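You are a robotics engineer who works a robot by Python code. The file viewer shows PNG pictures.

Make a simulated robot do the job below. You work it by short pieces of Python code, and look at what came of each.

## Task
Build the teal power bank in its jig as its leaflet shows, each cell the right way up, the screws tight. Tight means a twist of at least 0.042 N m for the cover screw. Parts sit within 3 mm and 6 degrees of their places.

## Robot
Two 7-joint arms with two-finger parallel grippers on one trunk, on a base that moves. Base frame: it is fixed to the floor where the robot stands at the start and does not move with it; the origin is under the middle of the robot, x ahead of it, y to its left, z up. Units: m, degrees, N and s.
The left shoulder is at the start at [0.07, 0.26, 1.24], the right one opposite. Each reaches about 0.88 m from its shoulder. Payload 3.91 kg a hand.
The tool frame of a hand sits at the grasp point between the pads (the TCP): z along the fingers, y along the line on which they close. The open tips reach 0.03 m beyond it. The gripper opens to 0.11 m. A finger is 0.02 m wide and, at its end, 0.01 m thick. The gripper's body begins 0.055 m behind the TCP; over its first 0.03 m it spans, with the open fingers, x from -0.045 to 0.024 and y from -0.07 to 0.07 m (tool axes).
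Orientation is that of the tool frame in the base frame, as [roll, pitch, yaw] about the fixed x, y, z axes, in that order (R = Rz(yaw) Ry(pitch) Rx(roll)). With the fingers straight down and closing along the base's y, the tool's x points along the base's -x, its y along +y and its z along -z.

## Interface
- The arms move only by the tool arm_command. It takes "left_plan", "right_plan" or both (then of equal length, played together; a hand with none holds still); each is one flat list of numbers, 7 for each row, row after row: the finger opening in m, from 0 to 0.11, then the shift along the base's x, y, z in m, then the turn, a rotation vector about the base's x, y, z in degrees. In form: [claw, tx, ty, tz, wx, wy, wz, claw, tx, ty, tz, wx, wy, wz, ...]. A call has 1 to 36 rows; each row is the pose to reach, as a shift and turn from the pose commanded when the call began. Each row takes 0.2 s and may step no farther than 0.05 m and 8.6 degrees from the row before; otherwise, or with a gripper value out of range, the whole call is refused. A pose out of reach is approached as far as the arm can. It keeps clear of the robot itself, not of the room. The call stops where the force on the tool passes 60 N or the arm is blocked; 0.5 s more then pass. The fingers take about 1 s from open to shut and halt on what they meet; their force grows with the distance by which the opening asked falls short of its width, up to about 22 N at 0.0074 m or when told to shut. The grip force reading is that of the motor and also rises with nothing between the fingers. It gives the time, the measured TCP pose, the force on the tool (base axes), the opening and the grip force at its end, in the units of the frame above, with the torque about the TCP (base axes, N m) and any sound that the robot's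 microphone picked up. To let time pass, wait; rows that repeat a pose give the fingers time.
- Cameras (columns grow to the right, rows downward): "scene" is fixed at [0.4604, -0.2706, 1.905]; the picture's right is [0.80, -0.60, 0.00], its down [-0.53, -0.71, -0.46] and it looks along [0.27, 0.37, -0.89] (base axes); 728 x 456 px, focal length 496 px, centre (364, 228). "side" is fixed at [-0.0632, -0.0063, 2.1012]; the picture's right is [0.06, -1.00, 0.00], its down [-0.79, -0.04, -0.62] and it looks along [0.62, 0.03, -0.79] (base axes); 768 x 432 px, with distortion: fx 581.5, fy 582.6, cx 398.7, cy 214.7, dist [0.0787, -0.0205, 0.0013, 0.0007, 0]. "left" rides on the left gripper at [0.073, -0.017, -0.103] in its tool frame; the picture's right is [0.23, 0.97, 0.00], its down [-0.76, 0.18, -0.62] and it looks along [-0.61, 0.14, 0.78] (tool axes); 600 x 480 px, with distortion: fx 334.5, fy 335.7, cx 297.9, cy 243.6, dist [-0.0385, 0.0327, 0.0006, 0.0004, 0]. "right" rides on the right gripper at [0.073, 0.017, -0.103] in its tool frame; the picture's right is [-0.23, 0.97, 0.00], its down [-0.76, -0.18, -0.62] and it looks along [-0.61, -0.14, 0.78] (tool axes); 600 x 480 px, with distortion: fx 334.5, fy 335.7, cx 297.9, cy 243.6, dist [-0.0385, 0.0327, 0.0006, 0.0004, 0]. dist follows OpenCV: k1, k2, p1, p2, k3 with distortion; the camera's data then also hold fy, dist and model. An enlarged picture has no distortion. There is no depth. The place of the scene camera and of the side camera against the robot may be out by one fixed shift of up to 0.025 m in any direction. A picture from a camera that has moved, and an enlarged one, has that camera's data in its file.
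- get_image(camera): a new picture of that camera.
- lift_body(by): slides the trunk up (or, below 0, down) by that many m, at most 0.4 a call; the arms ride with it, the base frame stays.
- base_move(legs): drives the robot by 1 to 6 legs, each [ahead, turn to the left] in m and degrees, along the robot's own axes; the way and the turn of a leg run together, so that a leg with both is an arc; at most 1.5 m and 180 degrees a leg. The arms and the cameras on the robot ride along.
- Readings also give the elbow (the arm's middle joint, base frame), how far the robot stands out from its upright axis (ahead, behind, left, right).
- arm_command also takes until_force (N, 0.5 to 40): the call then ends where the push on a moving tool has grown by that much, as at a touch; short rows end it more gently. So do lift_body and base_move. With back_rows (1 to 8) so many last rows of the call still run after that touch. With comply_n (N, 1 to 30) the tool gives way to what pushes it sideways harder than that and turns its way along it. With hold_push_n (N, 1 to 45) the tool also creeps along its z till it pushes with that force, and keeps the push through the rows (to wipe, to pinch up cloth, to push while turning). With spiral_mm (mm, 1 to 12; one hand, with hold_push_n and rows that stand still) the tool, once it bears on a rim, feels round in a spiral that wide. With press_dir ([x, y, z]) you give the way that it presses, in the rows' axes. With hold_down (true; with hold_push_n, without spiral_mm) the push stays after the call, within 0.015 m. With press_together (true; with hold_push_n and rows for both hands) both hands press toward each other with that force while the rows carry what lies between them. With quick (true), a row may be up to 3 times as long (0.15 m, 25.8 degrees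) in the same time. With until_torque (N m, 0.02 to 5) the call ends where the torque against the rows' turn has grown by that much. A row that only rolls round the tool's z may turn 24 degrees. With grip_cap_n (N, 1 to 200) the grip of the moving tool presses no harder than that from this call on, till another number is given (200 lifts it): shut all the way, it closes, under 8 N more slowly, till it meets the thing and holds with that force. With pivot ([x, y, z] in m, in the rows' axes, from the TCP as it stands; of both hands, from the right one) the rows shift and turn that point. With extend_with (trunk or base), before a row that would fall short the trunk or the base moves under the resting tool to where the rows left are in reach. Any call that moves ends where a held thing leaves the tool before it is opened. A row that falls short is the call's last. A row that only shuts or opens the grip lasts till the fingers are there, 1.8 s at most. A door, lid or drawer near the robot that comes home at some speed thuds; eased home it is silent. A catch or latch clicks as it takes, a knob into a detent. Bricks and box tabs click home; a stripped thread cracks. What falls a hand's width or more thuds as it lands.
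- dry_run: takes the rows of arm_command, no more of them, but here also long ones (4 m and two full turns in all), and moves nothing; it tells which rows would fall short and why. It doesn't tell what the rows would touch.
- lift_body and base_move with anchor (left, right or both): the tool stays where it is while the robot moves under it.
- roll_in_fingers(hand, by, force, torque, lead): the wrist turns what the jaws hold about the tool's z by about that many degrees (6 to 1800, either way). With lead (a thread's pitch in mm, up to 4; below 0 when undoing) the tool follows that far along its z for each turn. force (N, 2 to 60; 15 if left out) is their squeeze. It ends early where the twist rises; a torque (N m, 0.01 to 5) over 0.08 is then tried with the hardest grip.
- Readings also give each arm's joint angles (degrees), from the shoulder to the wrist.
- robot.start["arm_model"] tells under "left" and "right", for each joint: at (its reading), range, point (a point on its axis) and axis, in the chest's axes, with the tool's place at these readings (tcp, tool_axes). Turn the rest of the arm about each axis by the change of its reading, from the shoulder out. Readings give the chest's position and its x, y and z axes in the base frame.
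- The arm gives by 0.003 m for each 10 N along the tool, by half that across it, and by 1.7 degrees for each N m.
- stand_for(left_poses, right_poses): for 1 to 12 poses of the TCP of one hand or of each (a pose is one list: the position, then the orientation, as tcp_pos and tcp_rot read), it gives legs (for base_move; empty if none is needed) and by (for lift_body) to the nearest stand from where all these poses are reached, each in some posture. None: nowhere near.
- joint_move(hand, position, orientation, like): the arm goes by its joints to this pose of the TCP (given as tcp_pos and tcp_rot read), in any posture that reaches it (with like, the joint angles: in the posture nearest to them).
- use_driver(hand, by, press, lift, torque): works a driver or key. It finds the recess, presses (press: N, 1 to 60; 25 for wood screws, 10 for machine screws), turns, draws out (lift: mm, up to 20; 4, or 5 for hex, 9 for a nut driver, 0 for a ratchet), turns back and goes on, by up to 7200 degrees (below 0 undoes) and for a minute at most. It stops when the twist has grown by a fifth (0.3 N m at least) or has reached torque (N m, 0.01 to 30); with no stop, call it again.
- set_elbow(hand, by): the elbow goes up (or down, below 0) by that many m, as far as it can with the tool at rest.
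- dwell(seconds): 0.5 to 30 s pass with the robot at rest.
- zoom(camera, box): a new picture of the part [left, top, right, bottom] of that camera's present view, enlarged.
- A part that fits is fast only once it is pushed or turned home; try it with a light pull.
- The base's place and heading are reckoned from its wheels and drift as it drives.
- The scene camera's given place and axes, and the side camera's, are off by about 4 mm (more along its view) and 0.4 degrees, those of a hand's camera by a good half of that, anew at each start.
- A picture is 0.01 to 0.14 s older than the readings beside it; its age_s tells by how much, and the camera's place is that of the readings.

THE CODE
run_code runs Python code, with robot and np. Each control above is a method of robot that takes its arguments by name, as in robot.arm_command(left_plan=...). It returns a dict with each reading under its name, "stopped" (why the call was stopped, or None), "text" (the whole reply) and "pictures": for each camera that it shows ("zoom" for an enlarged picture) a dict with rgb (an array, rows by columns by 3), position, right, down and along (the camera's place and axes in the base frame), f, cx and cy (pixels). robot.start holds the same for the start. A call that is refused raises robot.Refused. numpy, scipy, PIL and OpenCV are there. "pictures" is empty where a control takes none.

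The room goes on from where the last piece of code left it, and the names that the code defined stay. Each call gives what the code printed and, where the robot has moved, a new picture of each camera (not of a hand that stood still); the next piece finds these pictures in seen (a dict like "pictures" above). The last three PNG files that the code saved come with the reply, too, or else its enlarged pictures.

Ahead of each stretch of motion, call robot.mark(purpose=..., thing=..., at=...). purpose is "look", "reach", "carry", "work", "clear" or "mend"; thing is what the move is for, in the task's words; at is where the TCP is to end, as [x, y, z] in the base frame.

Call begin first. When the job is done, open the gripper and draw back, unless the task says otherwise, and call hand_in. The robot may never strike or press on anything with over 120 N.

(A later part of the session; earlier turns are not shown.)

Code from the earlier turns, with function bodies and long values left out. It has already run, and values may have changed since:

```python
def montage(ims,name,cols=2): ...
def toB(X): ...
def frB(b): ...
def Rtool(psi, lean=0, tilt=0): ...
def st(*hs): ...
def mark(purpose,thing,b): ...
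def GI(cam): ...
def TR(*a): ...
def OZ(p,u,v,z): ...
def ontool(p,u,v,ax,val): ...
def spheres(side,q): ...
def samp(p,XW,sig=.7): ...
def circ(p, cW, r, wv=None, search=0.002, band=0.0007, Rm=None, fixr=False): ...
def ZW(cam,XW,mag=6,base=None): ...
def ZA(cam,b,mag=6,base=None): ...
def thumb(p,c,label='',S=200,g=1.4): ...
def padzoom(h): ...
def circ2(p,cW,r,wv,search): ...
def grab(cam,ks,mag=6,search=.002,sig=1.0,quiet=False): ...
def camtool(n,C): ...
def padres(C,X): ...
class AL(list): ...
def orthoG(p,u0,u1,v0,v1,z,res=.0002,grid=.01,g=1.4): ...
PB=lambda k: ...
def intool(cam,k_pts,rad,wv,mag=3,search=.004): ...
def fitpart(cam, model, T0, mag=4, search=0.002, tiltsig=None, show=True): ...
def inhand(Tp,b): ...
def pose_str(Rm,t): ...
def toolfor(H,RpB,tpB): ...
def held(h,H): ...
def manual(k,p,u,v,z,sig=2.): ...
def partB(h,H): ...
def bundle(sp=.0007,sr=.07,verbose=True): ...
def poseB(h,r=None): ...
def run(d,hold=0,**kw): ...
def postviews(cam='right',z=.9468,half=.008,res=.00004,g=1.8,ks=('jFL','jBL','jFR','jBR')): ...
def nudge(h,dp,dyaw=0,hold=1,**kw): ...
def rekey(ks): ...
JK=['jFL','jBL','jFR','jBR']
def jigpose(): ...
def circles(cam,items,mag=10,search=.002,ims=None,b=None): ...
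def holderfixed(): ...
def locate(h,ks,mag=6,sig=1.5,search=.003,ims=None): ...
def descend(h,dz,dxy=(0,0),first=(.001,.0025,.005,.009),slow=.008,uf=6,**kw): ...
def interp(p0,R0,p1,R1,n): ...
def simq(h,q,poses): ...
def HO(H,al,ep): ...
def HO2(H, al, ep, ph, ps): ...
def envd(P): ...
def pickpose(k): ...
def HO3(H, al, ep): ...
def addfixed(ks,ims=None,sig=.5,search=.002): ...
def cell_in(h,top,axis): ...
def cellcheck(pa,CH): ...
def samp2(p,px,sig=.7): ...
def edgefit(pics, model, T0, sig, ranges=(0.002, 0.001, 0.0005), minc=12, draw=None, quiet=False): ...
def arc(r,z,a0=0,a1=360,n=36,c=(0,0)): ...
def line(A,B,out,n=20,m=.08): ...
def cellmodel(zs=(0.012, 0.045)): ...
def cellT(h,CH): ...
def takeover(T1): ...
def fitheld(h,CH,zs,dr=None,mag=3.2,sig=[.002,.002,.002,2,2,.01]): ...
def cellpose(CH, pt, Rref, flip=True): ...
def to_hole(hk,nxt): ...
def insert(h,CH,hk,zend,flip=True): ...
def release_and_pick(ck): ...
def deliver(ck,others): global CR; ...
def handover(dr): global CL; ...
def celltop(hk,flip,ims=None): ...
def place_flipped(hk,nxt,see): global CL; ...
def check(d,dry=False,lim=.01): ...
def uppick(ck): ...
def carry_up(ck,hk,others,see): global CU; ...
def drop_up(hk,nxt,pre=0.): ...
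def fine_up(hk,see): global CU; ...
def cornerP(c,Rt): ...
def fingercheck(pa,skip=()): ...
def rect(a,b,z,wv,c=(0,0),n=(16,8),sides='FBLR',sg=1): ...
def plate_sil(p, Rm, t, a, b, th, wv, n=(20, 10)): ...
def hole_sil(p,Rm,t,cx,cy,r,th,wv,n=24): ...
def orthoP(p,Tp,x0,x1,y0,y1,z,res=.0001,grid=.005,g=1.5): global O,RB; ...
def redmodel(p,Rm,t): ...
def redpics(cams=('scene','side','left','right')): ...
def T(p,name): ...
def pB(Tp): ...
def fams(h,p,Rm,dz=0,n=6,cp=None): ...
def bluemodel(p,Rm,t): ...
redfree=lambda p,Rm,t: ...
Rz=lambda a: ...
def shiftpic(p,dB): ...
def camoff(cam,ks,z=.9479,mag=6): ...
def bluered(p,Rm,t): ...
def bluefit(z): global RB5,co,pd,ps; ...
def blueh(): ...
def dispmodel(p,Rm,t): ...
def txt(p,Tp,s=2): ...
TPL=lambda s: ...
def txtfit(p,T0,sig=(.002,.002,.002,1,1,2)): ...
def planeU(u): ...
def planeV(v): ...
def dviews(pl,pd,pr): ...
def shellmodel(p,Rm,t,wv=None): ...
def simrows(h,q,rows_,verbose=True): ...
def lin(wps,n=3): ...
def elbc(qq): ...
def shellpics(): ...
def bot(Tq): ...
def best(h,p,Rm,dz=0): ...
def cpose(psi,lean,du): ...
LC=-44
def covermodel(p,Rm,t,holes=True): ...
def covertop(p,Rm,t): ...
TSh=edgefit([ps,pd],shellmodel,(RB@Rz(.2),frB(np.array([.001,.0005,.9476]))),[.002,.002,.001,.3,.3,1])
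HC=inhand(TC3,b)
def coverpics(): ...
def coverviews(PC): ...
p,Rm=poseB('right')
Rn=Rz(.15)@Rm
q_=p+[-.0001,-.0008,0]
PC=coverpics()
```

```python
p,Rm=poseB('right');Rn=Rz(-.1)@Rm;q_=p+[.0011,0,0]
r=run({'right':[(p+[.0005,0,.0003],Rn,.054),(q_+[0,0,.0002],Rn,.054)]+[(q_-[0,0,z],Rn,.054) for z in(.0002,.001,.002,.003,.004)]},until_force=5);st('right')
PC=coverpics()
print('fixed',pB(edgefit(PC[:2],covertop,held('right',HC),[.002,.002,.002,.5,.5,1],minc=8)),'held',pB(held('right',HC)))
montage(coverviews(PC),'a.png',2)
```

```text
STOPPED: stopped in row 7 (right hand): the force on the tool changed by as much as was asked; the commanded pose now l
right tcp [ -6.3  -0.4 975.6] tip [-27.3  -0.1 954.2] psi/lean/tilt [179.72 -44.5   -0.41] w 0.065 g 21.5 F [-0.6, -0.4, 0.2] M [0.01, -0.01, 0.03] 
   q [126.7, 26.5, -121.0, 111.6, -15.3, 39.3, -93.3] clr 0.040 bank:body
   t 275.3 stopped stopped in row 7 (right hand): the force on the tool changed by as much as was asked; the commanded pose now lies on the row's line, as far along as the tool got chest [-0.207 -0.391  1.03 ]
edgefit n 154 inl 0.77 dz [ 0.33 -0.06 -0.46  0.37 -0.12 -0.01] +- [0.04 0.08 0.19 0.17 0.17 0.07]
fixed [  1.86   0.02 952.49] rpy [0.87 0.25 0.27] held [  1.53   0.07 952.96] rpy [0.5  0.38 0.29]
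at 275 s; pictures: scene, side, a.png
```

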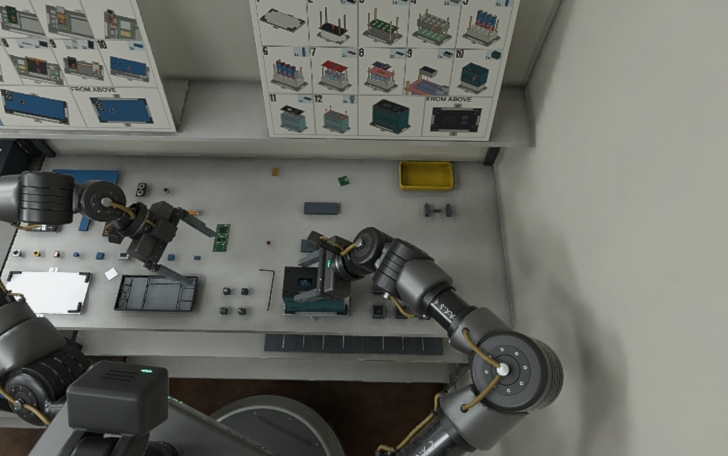

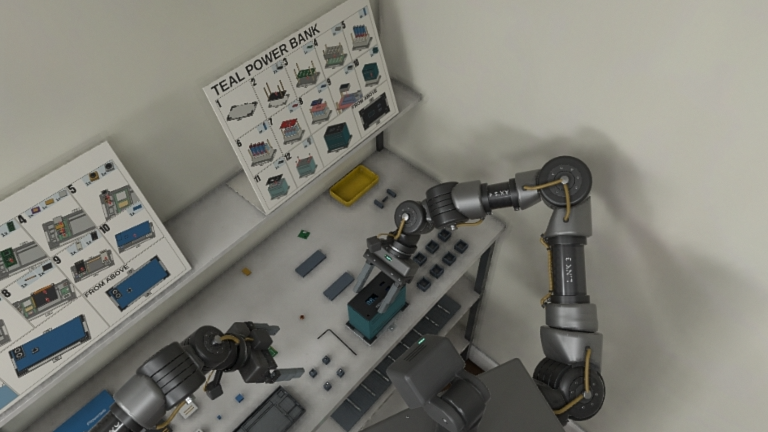

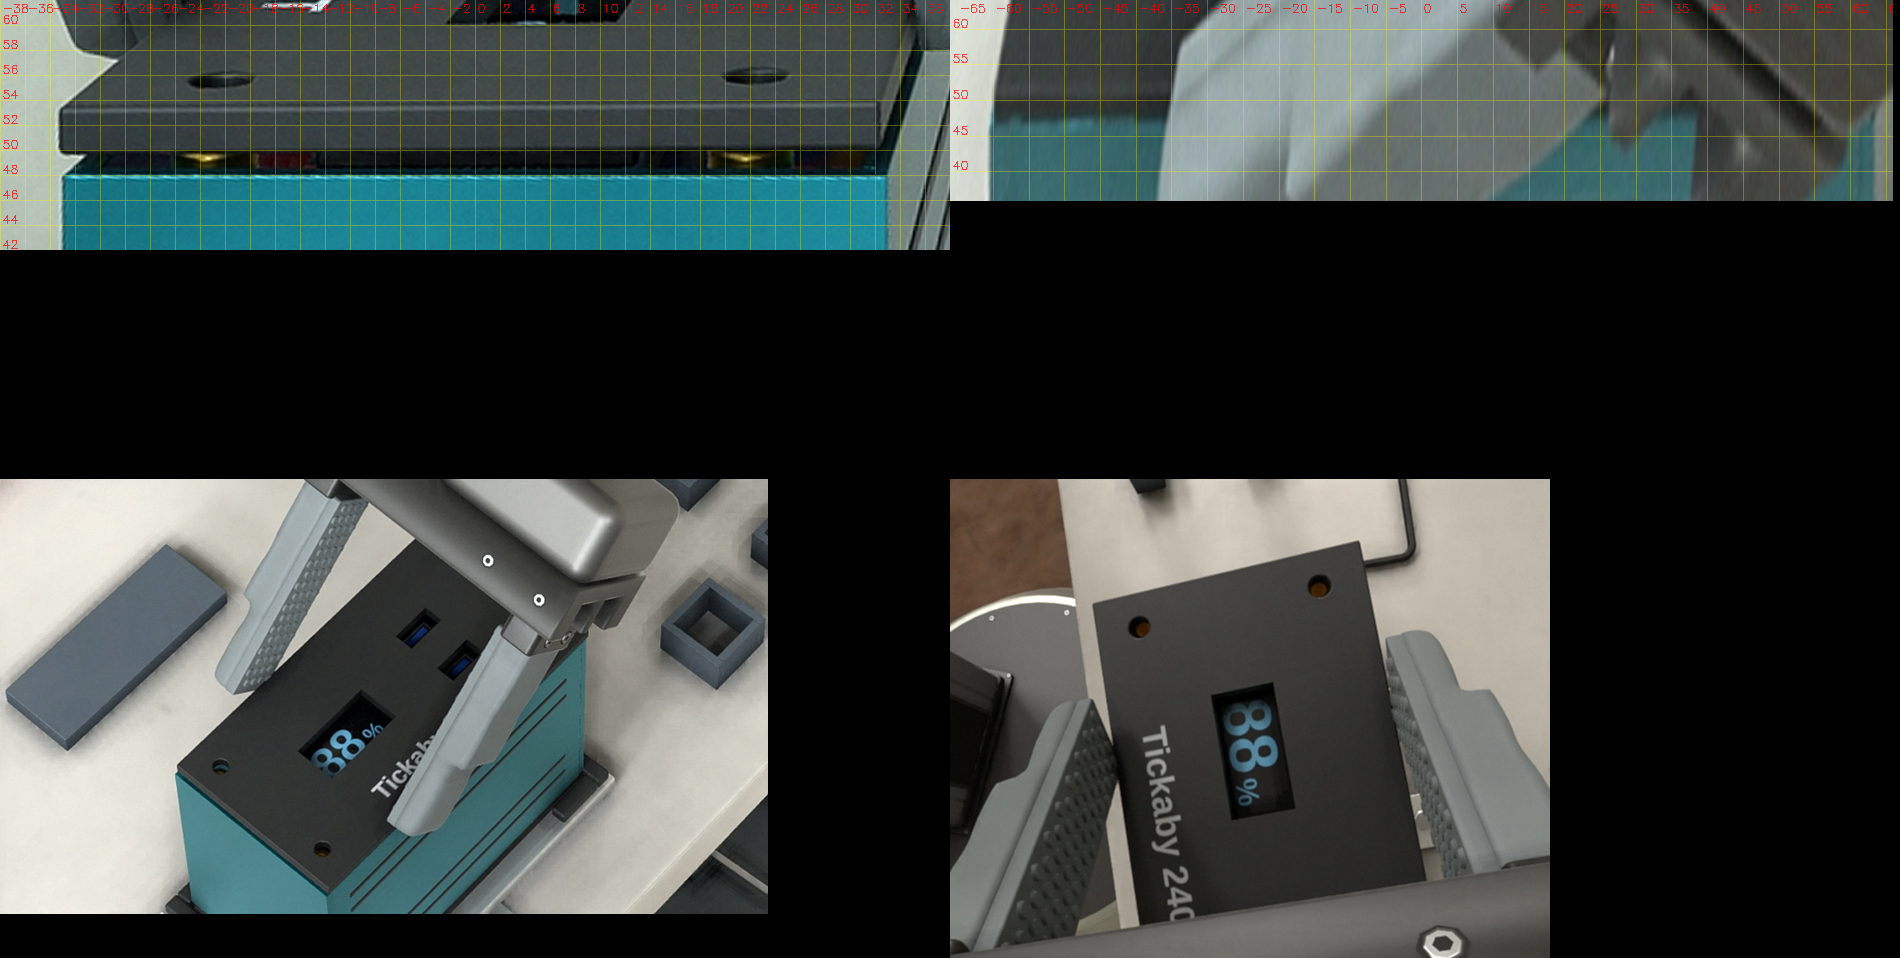

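```python
p,Rm=poseB('right')
r=run({'right':[(p+[-.0003,0,0],Rm,.072)]},hold=1);st('right')
Tcv=(RB@Rz(.2),frB(np.array([.0013,.0002,.9515])))
def coverfree(T0=None):
    global Tcv,TSh
    t=np.array([0,0,.95]);PC=ZA('scene',t,7),ZA('side',t,7),ZA('left',t+[-.062,0,-.006],5.5),ZA('right',t+[-.025,0,0],2)
    Tcv=edgefit(PC[:2],covertop,T0 or Tcv,[.002,.002,.002,1,1,1],minc=8);print('cover',pB(Tcv));return PC
PC=coverfree()
montage(coverviews(PC),'a.png',2)
```

```text
right tcp [ -6.8  -0.3 975.7] tip [-27.8  -0.1 954.3] psi/lean/tilt [179.38 -44.4    0.  ] w 0.0725 g 0.0 F [0.1, 0.3, -0.1] M [0.0, -0.03, 0.0] 
   q [126.6, 26.4, -120.8, 111.6, -15.4, 39.2, -92.6] clr 0.040 bank:body
   t 275.9 stopped None chest [-0.207 -0.391  1.03 ]
edgefit n 164 inl 0.62 dz [ 0.15  1.14 -0.59  1.09  0.04 -0.13] +- [0.04 0.08 0.19 0.21 0.19 0.08]
cover [  1.45   1.34 950.91] rpy [1.09 0.04 0.07]
at 276 s; pictures: scene, right, side, a.png
```

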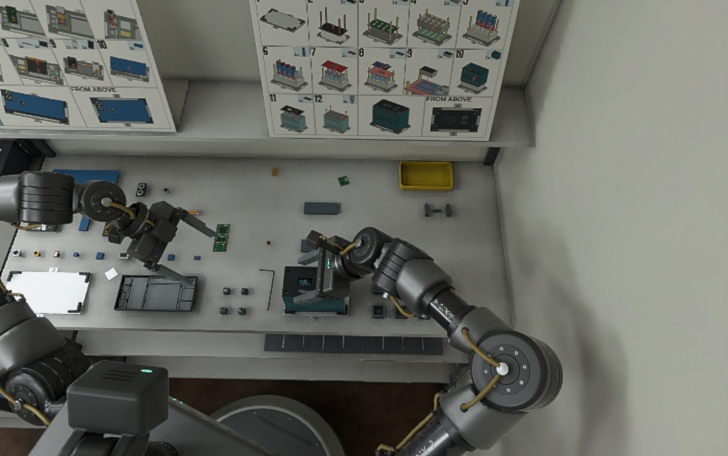

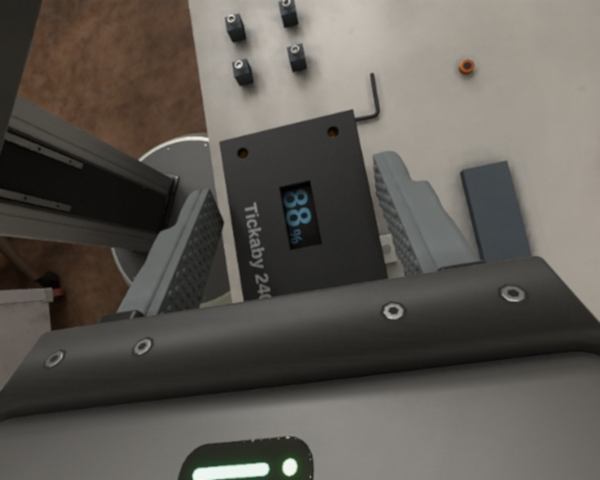

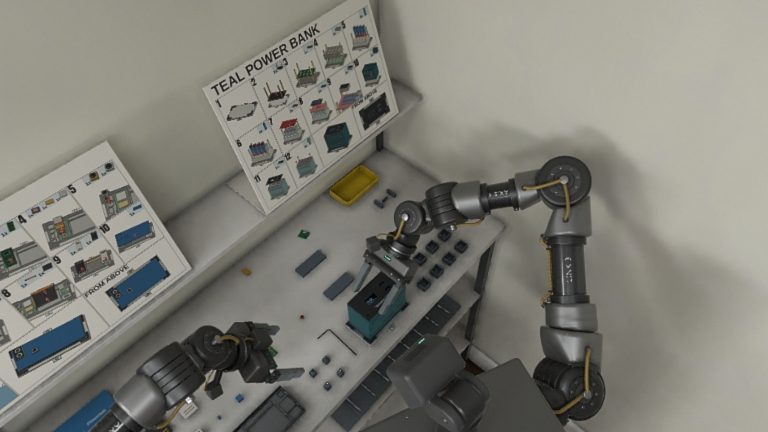

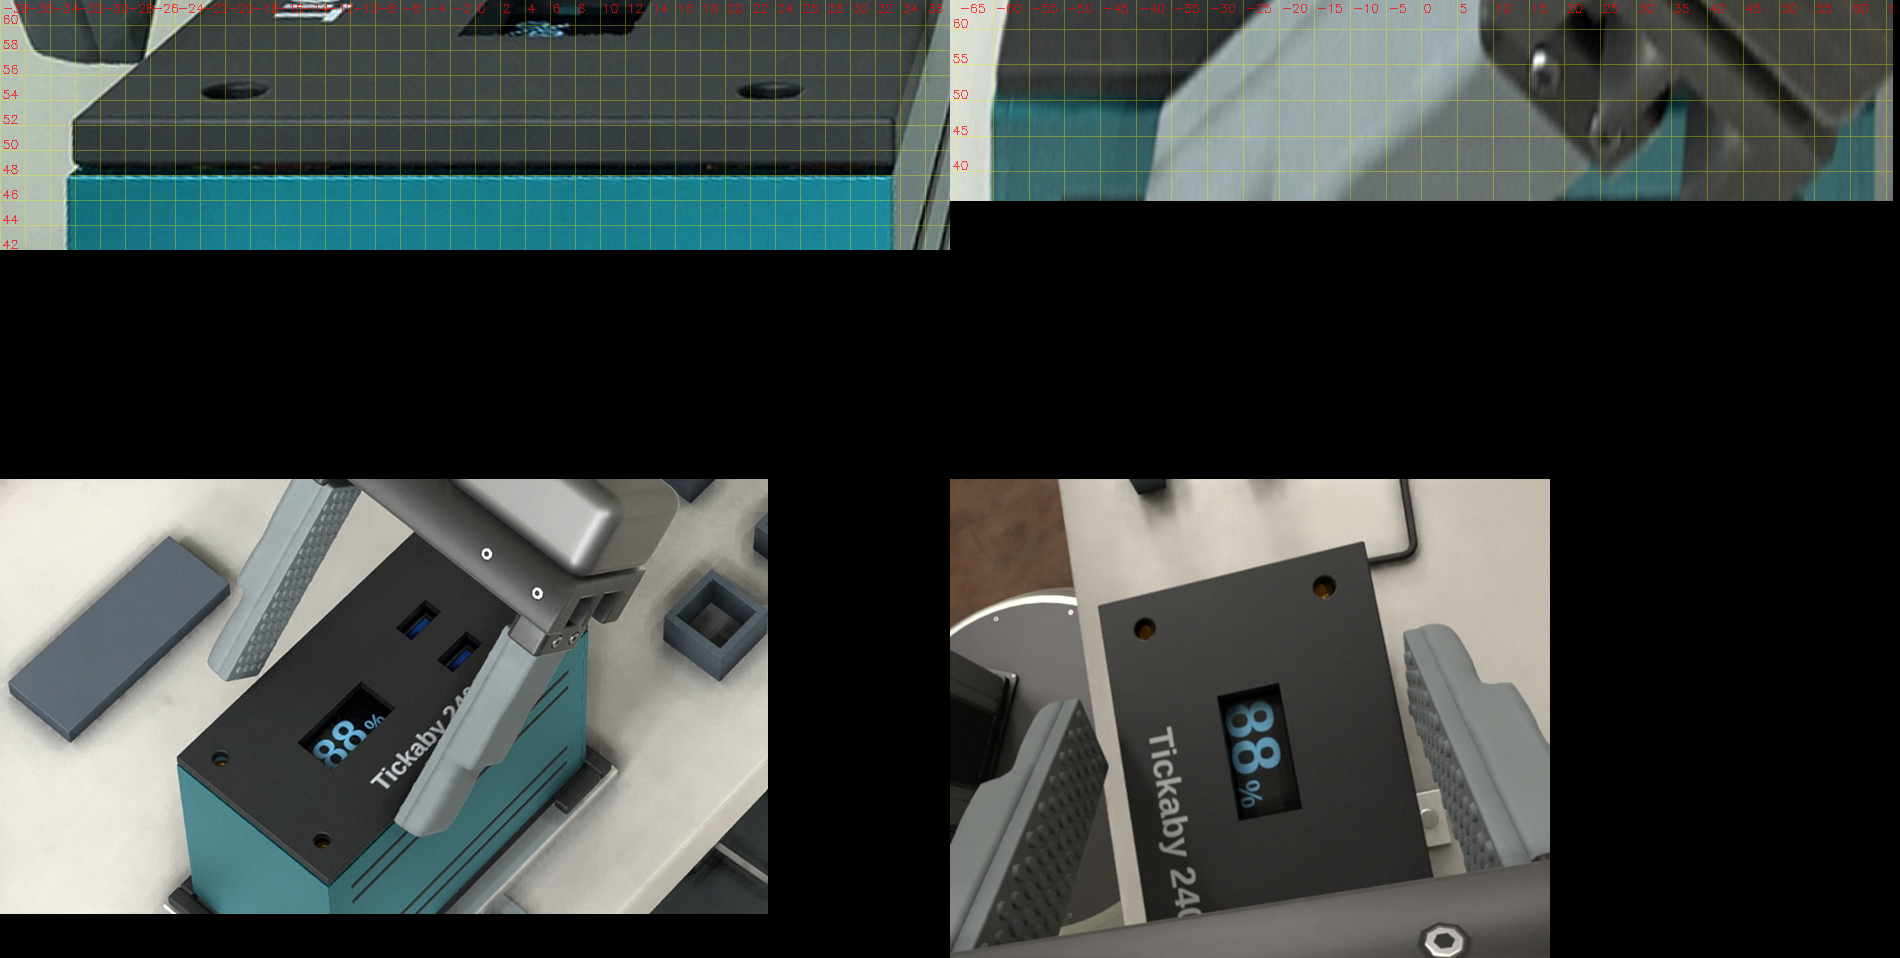

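```python
p,Rm=poseB('right');Rn=Rtool(180.1,LC);g=np.array([p[0],-.0003,p[2]-.016])
mark('work','black cover',g+[-.0008,0,0])
r=run({'right':[(g+[0,0,.01],Rn,.073),(g+[0,0,.002],Rn,.073),(g,Rn,.073),(g,Rn,.068),(g,Rn,.06)]},hold=1);st('right')
def holeviews(z=.9515):
    o=[]
    for cam in('scene','side','right'):
        v,_=postviews(cam,z=z,half=.006,res=.00003,g=2.4);o+=v
    return o
PC=coverfree()
TSh=edgefit([ZA('scene',[0,0,.91],6),ZA('side',[0,0,.91],6)],lambda p,Rm,t:[m for m in shellmodel(p,Rm,t) if m[0][:,2].min()<-.01],TSh,[.002,.002,.0002,.3,.3,1]);print('shell',pB(TSh),bot(TSh))
montage(coverviews(PC),'a.png',2)
```

```text
right tcp [ -7.   -0.1 959.1] tip [-27.7  -0.1 937.4] psi/lean/tilt [-179.95  -43.7     0.05] w 0.0655 g 18.1 F [-0.9, -0.2, 0.0] M [0.05, -0.01, -0.01] 
   q [125.3, 25.5, -121.6, 111.5, -15.8, 38.4, -94.5] clr 0.025 bank:body
   t 277.8 stopped None chest [-0.207 -0.391  1.03 ]
edgefit n 144 inl 0.68 dz [-0.1  -0.91  0.5  -0.67  0.15  0.25] +- [0.05 0.12 0.34 0.22 0.32 0.11]
cover [  1.35   0.42 951.4 ] rpy [0.42 0.18 0.32]
edgefit n 56 inl 0.96 dz [-1.81 -1.77 -0.02 -0.02  0.11  0.17] +- [0.26 0.27 0.2  0.2  0.21 0.13]
shell [ -0.54  -1.32 947.67] rpy [-0.03  0.18  0.28] [ -0.8   -1.36 860.67]
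at 278 s; pictures: scene, right, side, a.png
```

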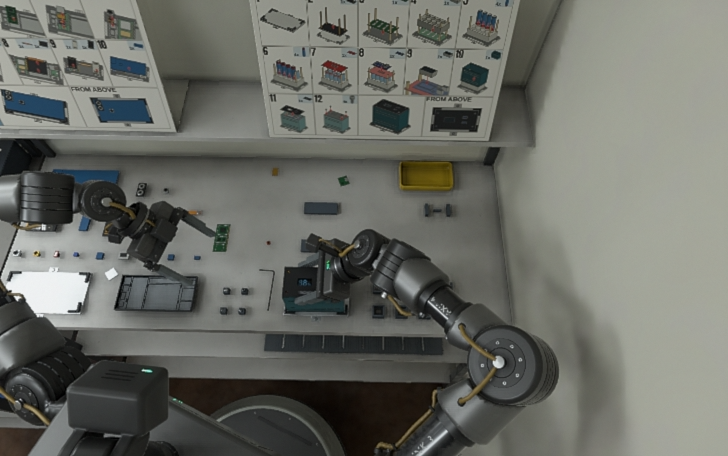

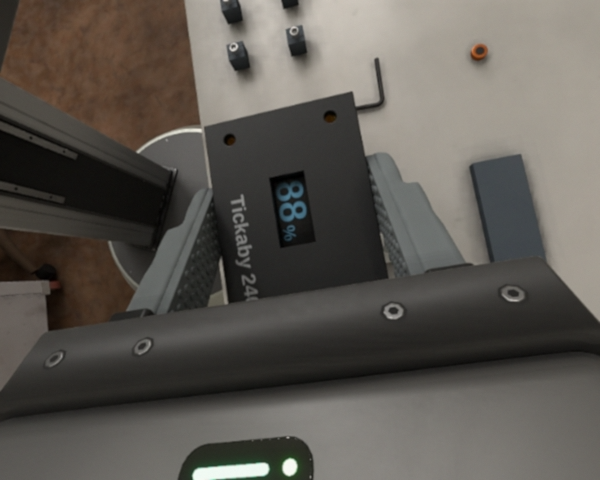

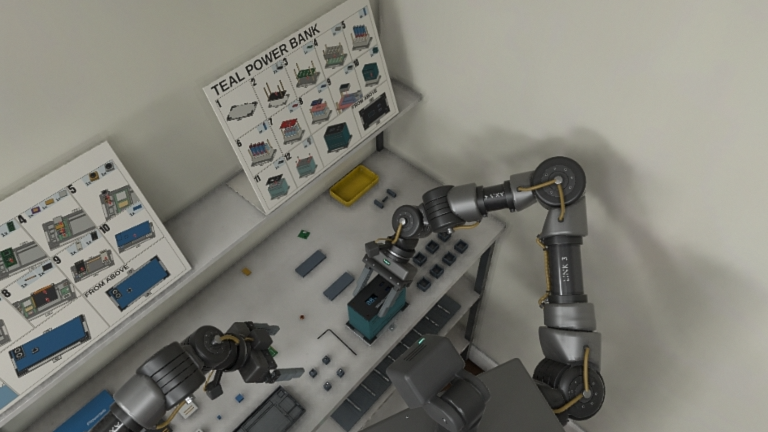

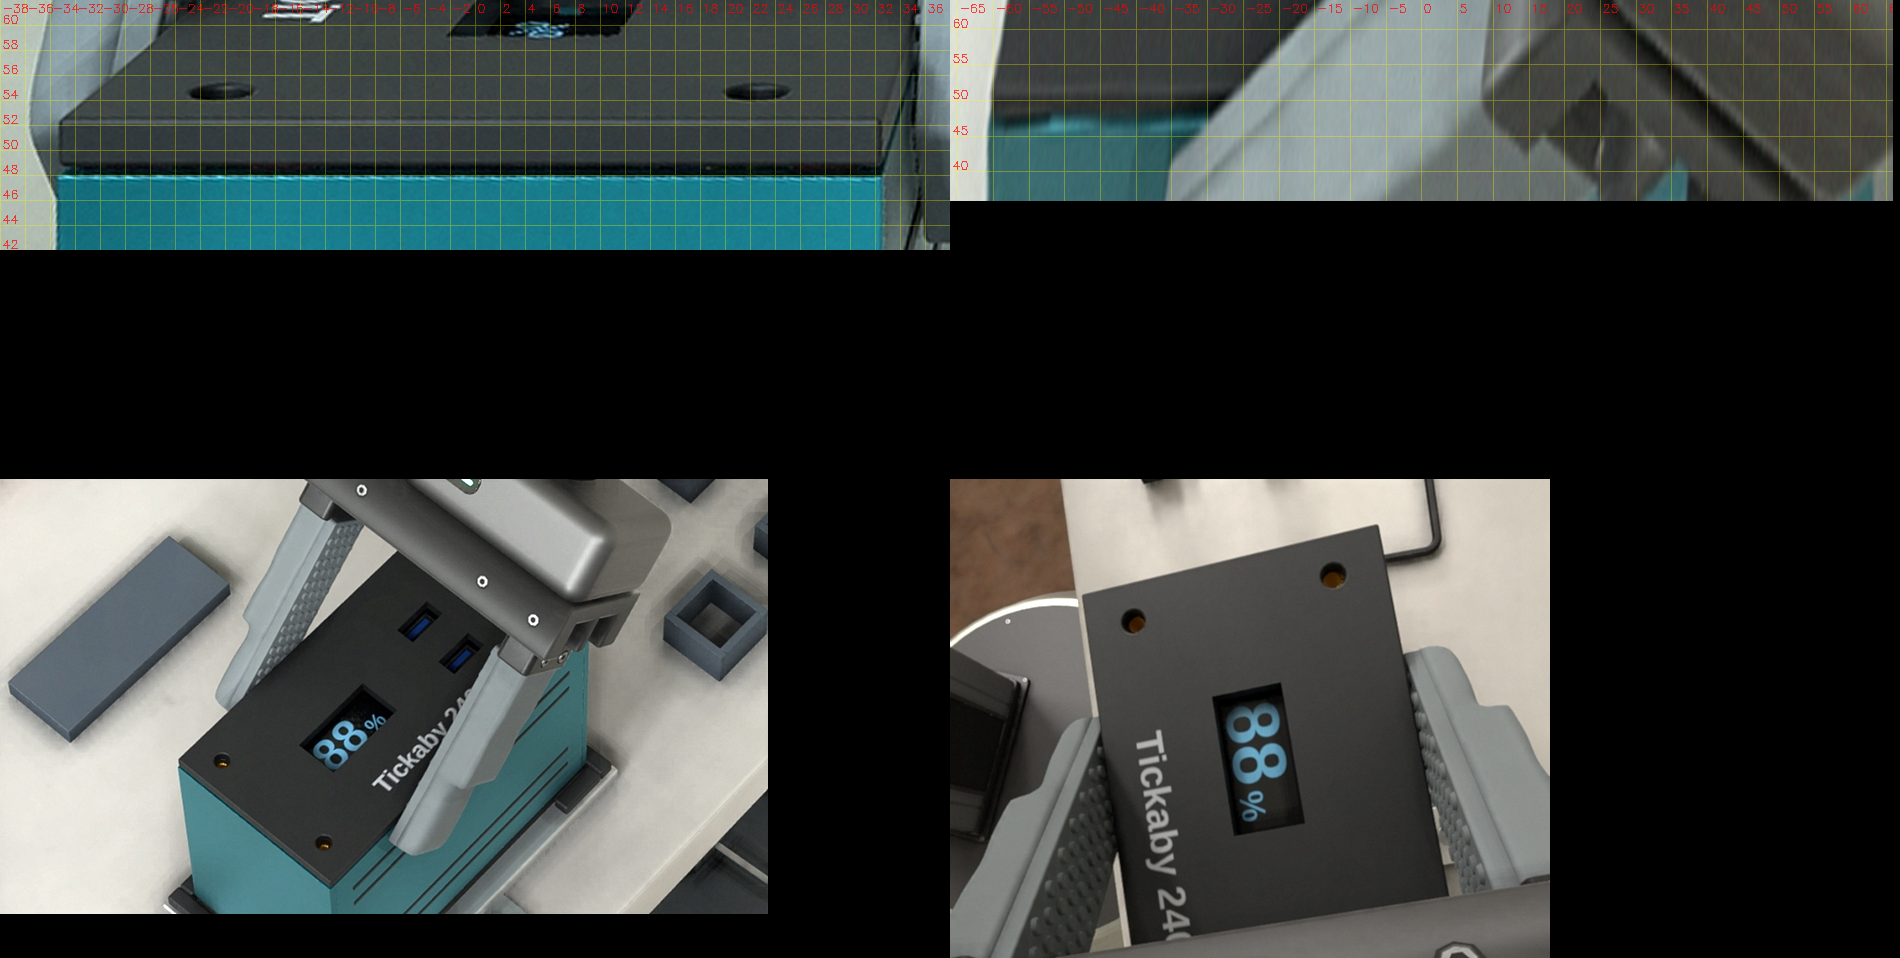

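```python
r=nudge('right',[-.75,-.45,0]);st('right')
def coverholes():
    t=np.array([0,0,.95]);out={}
    for cam in('scene','side'):
        Q=GI(cam)
        for k in JK:
            X=frB(np.r_[PB(k)[:2],.9515]);pz=ZW(cam,X,12,Q)
            Tq=edgefit([pz],lambda p,Rm,t:[(*arc(.0026,0,n=32),None)],(RB.copy(),X),[.002,.002,1e-5,.01,.01,.01],ranges=(.0012,.0006,.0004),minc=4,quiet=True) if pz is not None else None
            out[cam,k]=np.round((toB(Tq[1])-PB(k))[:2]*1e3,2)
    print(out)
PC=coverfree()
try: coverholes()
except Exception as ex_: print(ex_)
montage(holeviews()[:10],'a.png',4);montage(coverviews(PC)[:2],'b.png',2)
```

```text
right tcp [ -7.8  -0.5 959.1] tip [-28.6  -0.6 937.4] psi/lean/tilt [-179.98  -43.8     0.1 ] w 0.0654 g 17.3 F [0.5, 0.1, -0.7] M [-0.01, -0.01, 0.03] 
   q [125.3, 25.6, -121.5, 111.7, -15.8, 38.3, -94.4] clr 0.025 bank:body
   t 278.5 stopped None chest [-0.207 -0.391  1.03 ]
edgefit n 142 inl 0.73 dz [ 0.02 -0.78  0.34 -0.01 -0.07 -0.06] +- [0.05 0.13 0.34 0.21 0.32 0.11]
cover [  1.37  -0.37 951.73] rpy [0.41 0.12 0.27]
{('scene', 'jFL'): array([ 0.7 , -0.06]), ('scene', 'jBL'): array([ 0.76, -0.03]), ('scene', 'jFR'): array([-0.03, -0.15]), ('scene', 'jBR'): array([-0.05, -0.04]), ('side', 'jFL'): array([ 1.07, -0.  ]), ('side', 'jBL'): array([1.08, 0.01]), ('side', 'jFR'): array([-0.06, -0.02]), ('side', 'jBR'): array([-0.96,  0.39])}
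at 278 s; pictures: scene, side, a.png, b.png
```

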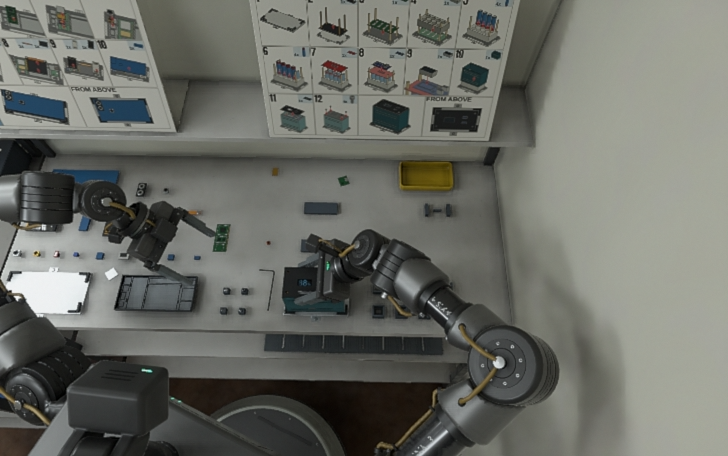

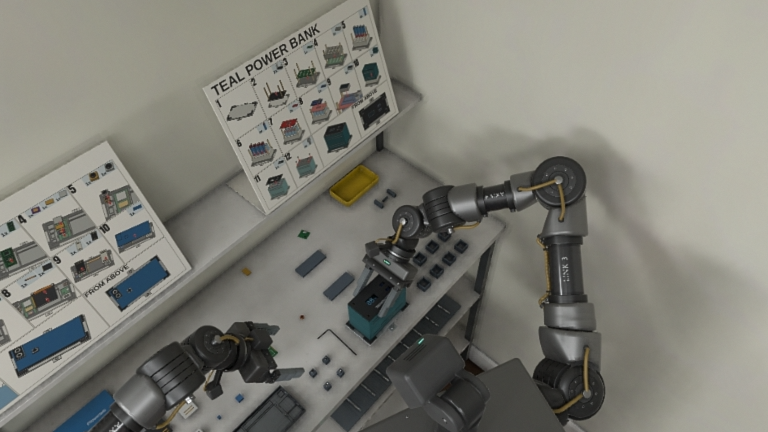

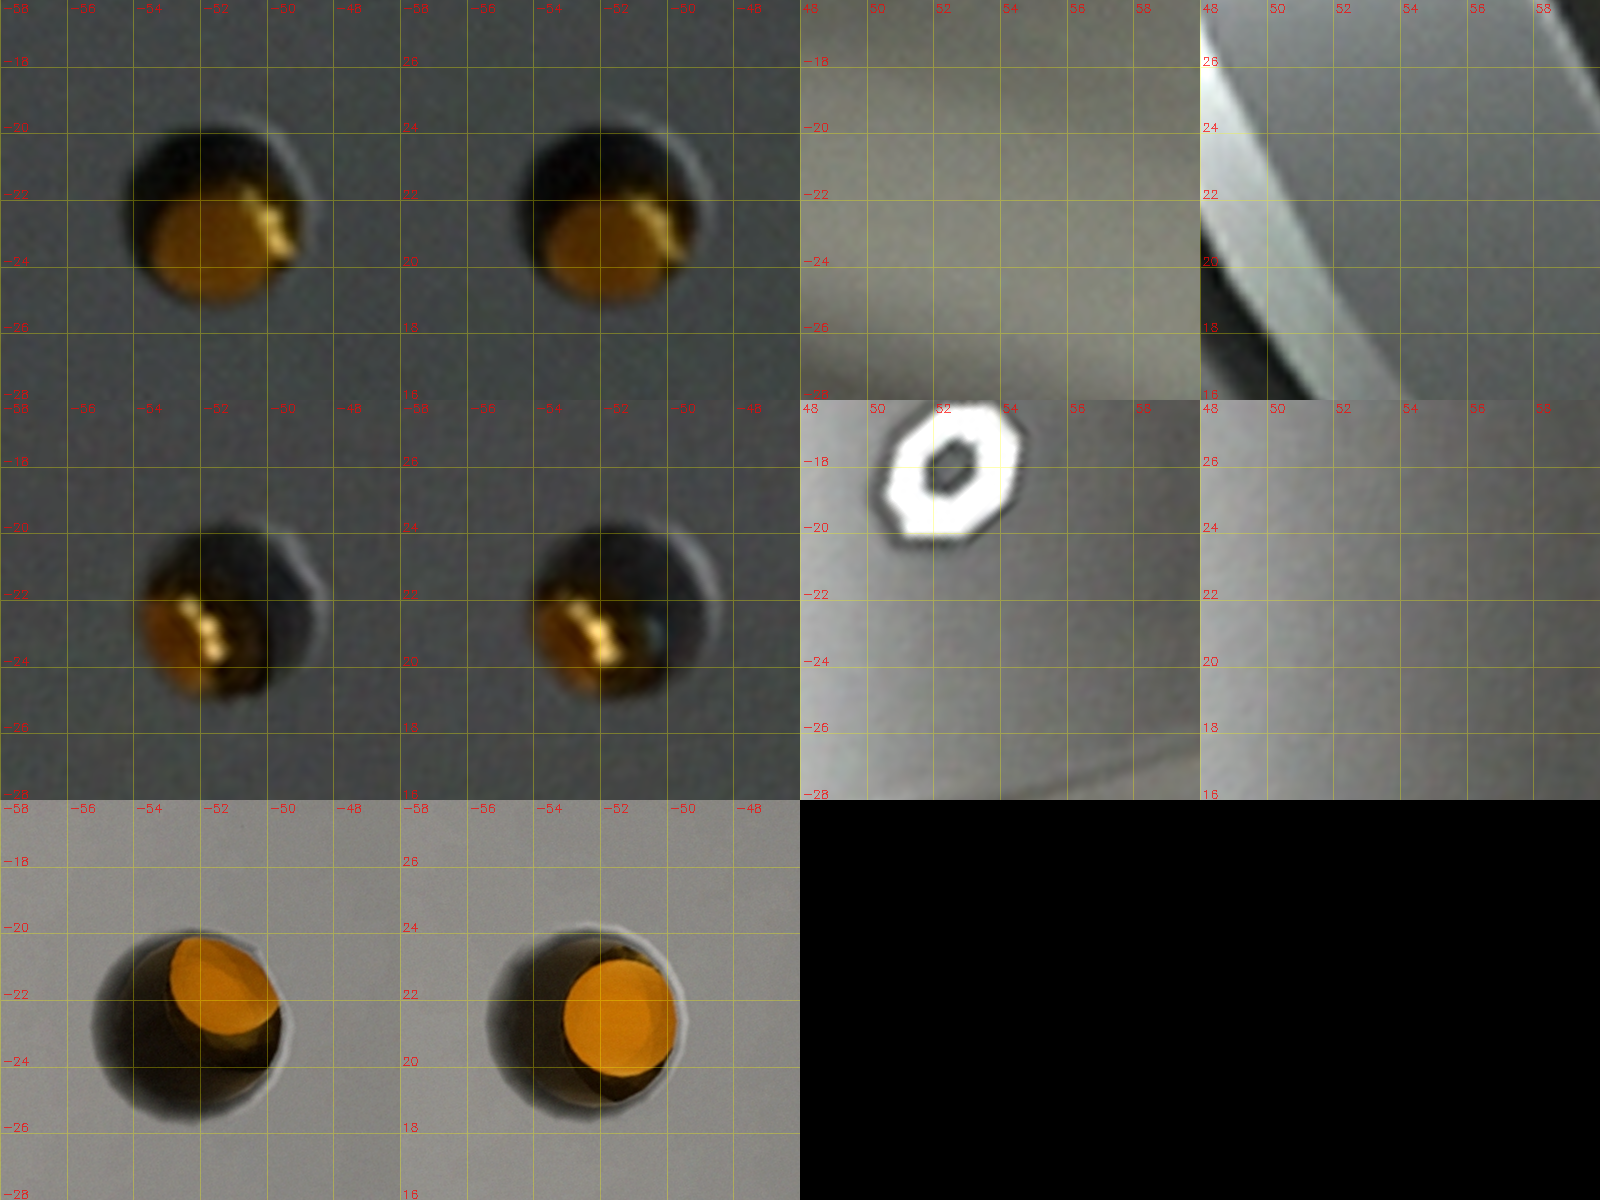

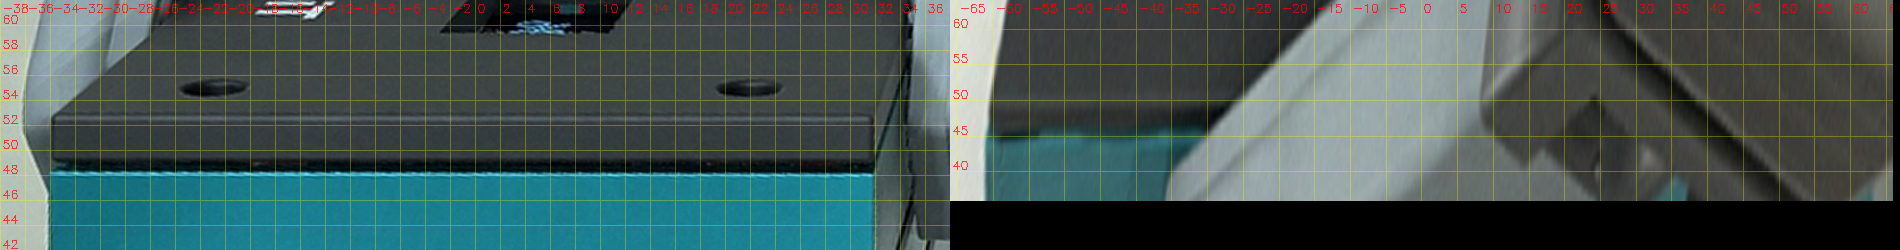

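```python
r=nudge('right',[-.65,0,-.3]);st('right')
PC=coverfree();coverholes()
montage([holeviews()[i] for i in(0,1,4,5,8,9)],'a.png',4);montage(coverviews(PC)[:2],'b.png',2)
```

```text
right tcp [ -8.3  -0.4 958.8] tip [-29.1  -0.5 937.1] psi/lean/tilt [-179.85  -43.7     0.05] w 0.0654 g 17.9 F [-0.1, 0.0, -0.3] M [-0.01, 0.02, -0.02] 
   q [125.3, 25.6, -121.6, 111.7, -15.8, 38.3, -94.4] clr 0.024 bank:body
   t 278.9 stopped None chest [-0.207 -0.391  1.03 ]
edgefit n 144 inl 0.70 dz [-0.18  0.22 -0.24  0.02 -0.01  0.02] +- [0.05 0.12 0.33 0.22 0.32 0.11]
cover [  1.18  -0.14 951.5 ] rpy [0.43 0.11 0.29]
{('scene', 'jFL'): array([0.57, 0.04]), ('scene', 'jBL'): array([0.66, 0.06]), ('scene', 'jFR'): array([-0.11,  0.53]), ('scene', 'jBR'): array([-0.05, -0.3 ]), ('side', 'jFL'): array([0.83, 0.07]), ('side', 'jBL'): array([0.8 , 0.09]), ('side', 'jFR'): array([-0.4 ,  0.29]), ('side', 'jBR'): array([-0.37, -1.11])}
at 279 s; pictures: scene, side, a.png, b.png
```

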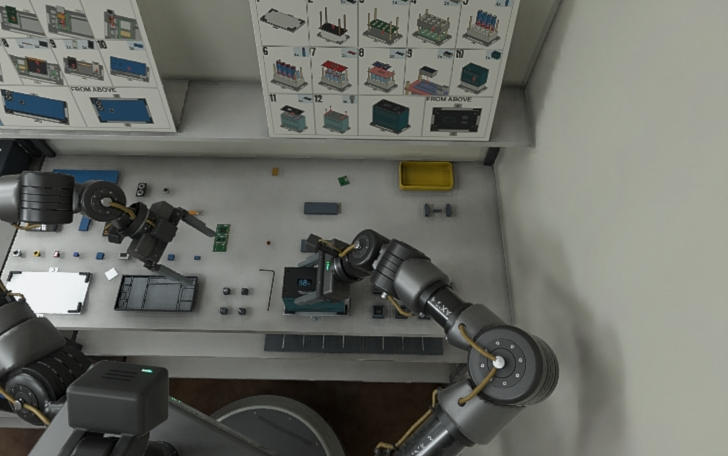

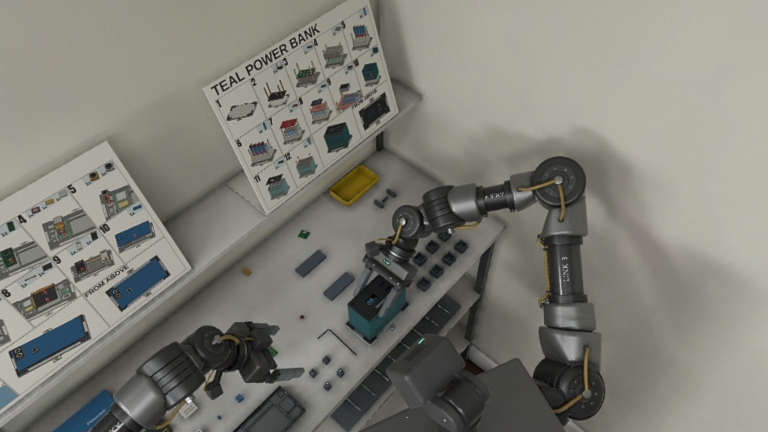

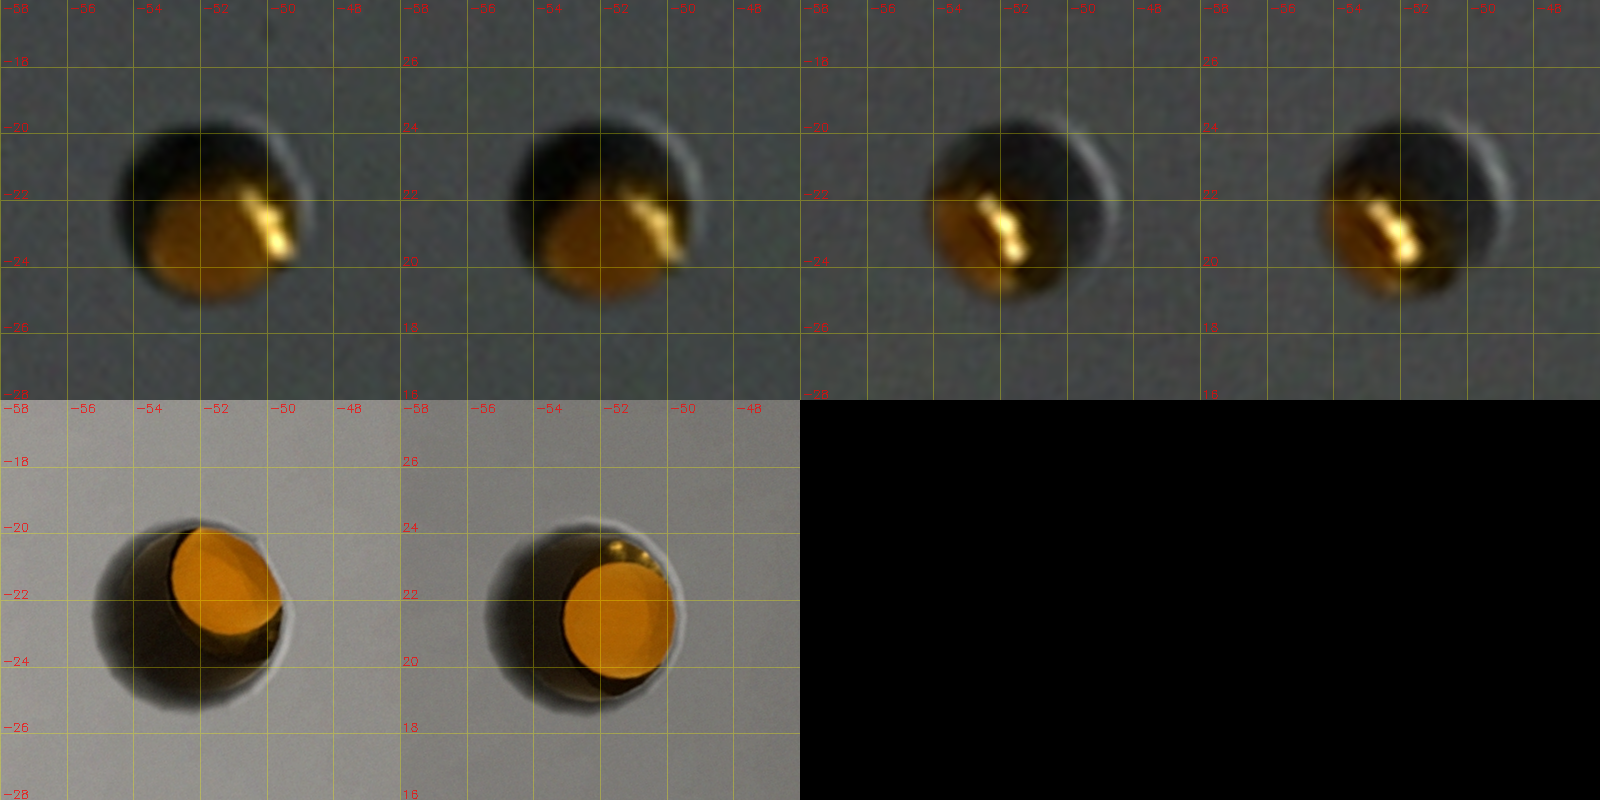

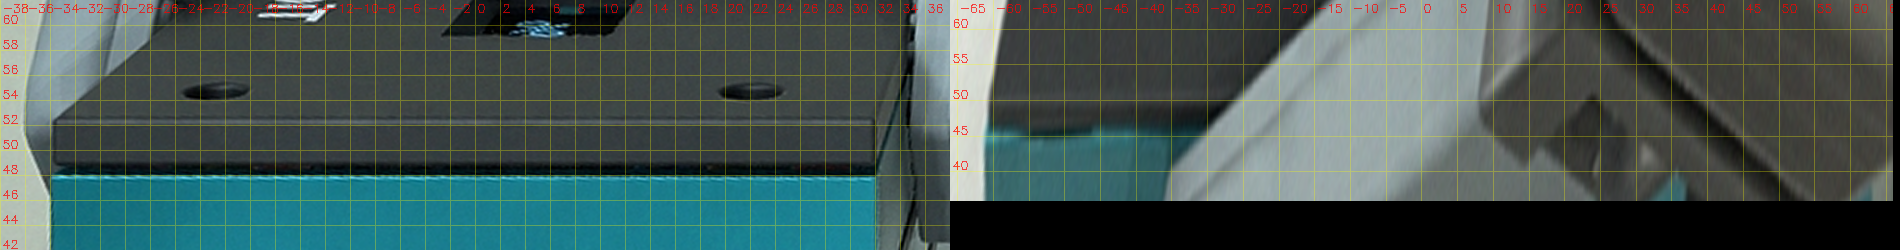

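```python
r=nudge('right',[-.6,0,0]);st('right')
PC=coverfree();coverholes()
hv=holeviews();montage([hv[i] for i in(0,1,4,5,8,9)],'a.png',4)
```

```text
right tcp [ -8.9  -0.6 958.8] tip [-29.6  -0.6 937.1] psi/lean/tilt [-179.92  -43.7     0.  ] w 0.0654 g 17.1 F [-0.2, -0.4, 0.3] M [0.03, -0.02, 0.02] 
   q [125.3, 25.6, -121.5, 111.8, -15.8, 38.1, -94.3] clr 0.025 bank:body
   t 279.6 stopped None chest [-0.207 -0.391  1.03 ]
edgefit n 143 inl 0.61 dz [-1.17 -0.38 -0.7   0.2  -0.14 -0.06] +- [0.05 0.12 0.32 0.22 0.3  0.11]
cover [  0.02  -0.53 950.8 ] rpy [ 0.63 -0.03  0.22]
Traceback (most recent call last):
  File "code157", line 2, in <module>
    PC=coverfree();coverholes()
                   ~~~~~~~~~~^^
  File "code155", line 8, in coverholes
    Tq=edgefit([pz],lambda p,Rm,t:[(*arc(.0026,0,n=32),None)],(RB.copy(),X),[.002,.002,1e-5,.01,.01,.01],ranges=(.0012,.0006,.0004),minc=4,quiet=True) if pz is not None else None
       ~~~~~~~^^^^^^^^^^^^^^^^^^^^^^^^^^^^^^^^^^^^^^^^^^^^^^^^^^^^^^^^^^^^^^^^^^^^^^^^^^^^^^^^^^^^^^^^^^^^^^^^^^^^^^^^^^^^^^^^^^^^^^^^^^^^^^^^^^^^^^^^
  File "code65", line 28, in edgefit
    r=res(z);J=np.stack([(res(z+1e-6*np.eye(6)[i])-r)/1e-6 for i in range(6)],1);w=1/(1+r**2)/4
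  File "code65", line 26, in res
    Rm,t=pose(z);return np.concatenate([((proj(p,t+X@Rm.T)-uv)*n).sum(1)/np.maximum(k*rg/8,.4) for p,X,uv,n,k in M])
                        ~~~~~~~~~~~~~~^^^^^^^^^^^^^^^^^^^^^^^^^^^^^^^^^^^^^^^^^^^^^^^^^^^^^^^^^^^^^^^^^^^^^^^^^^^^^^
ValueError: need at least one array to concatenate
at 280 s; pictures: scene, side, 1466_zoom.png, 1467_zoom.png, 1468_zoom.png
```

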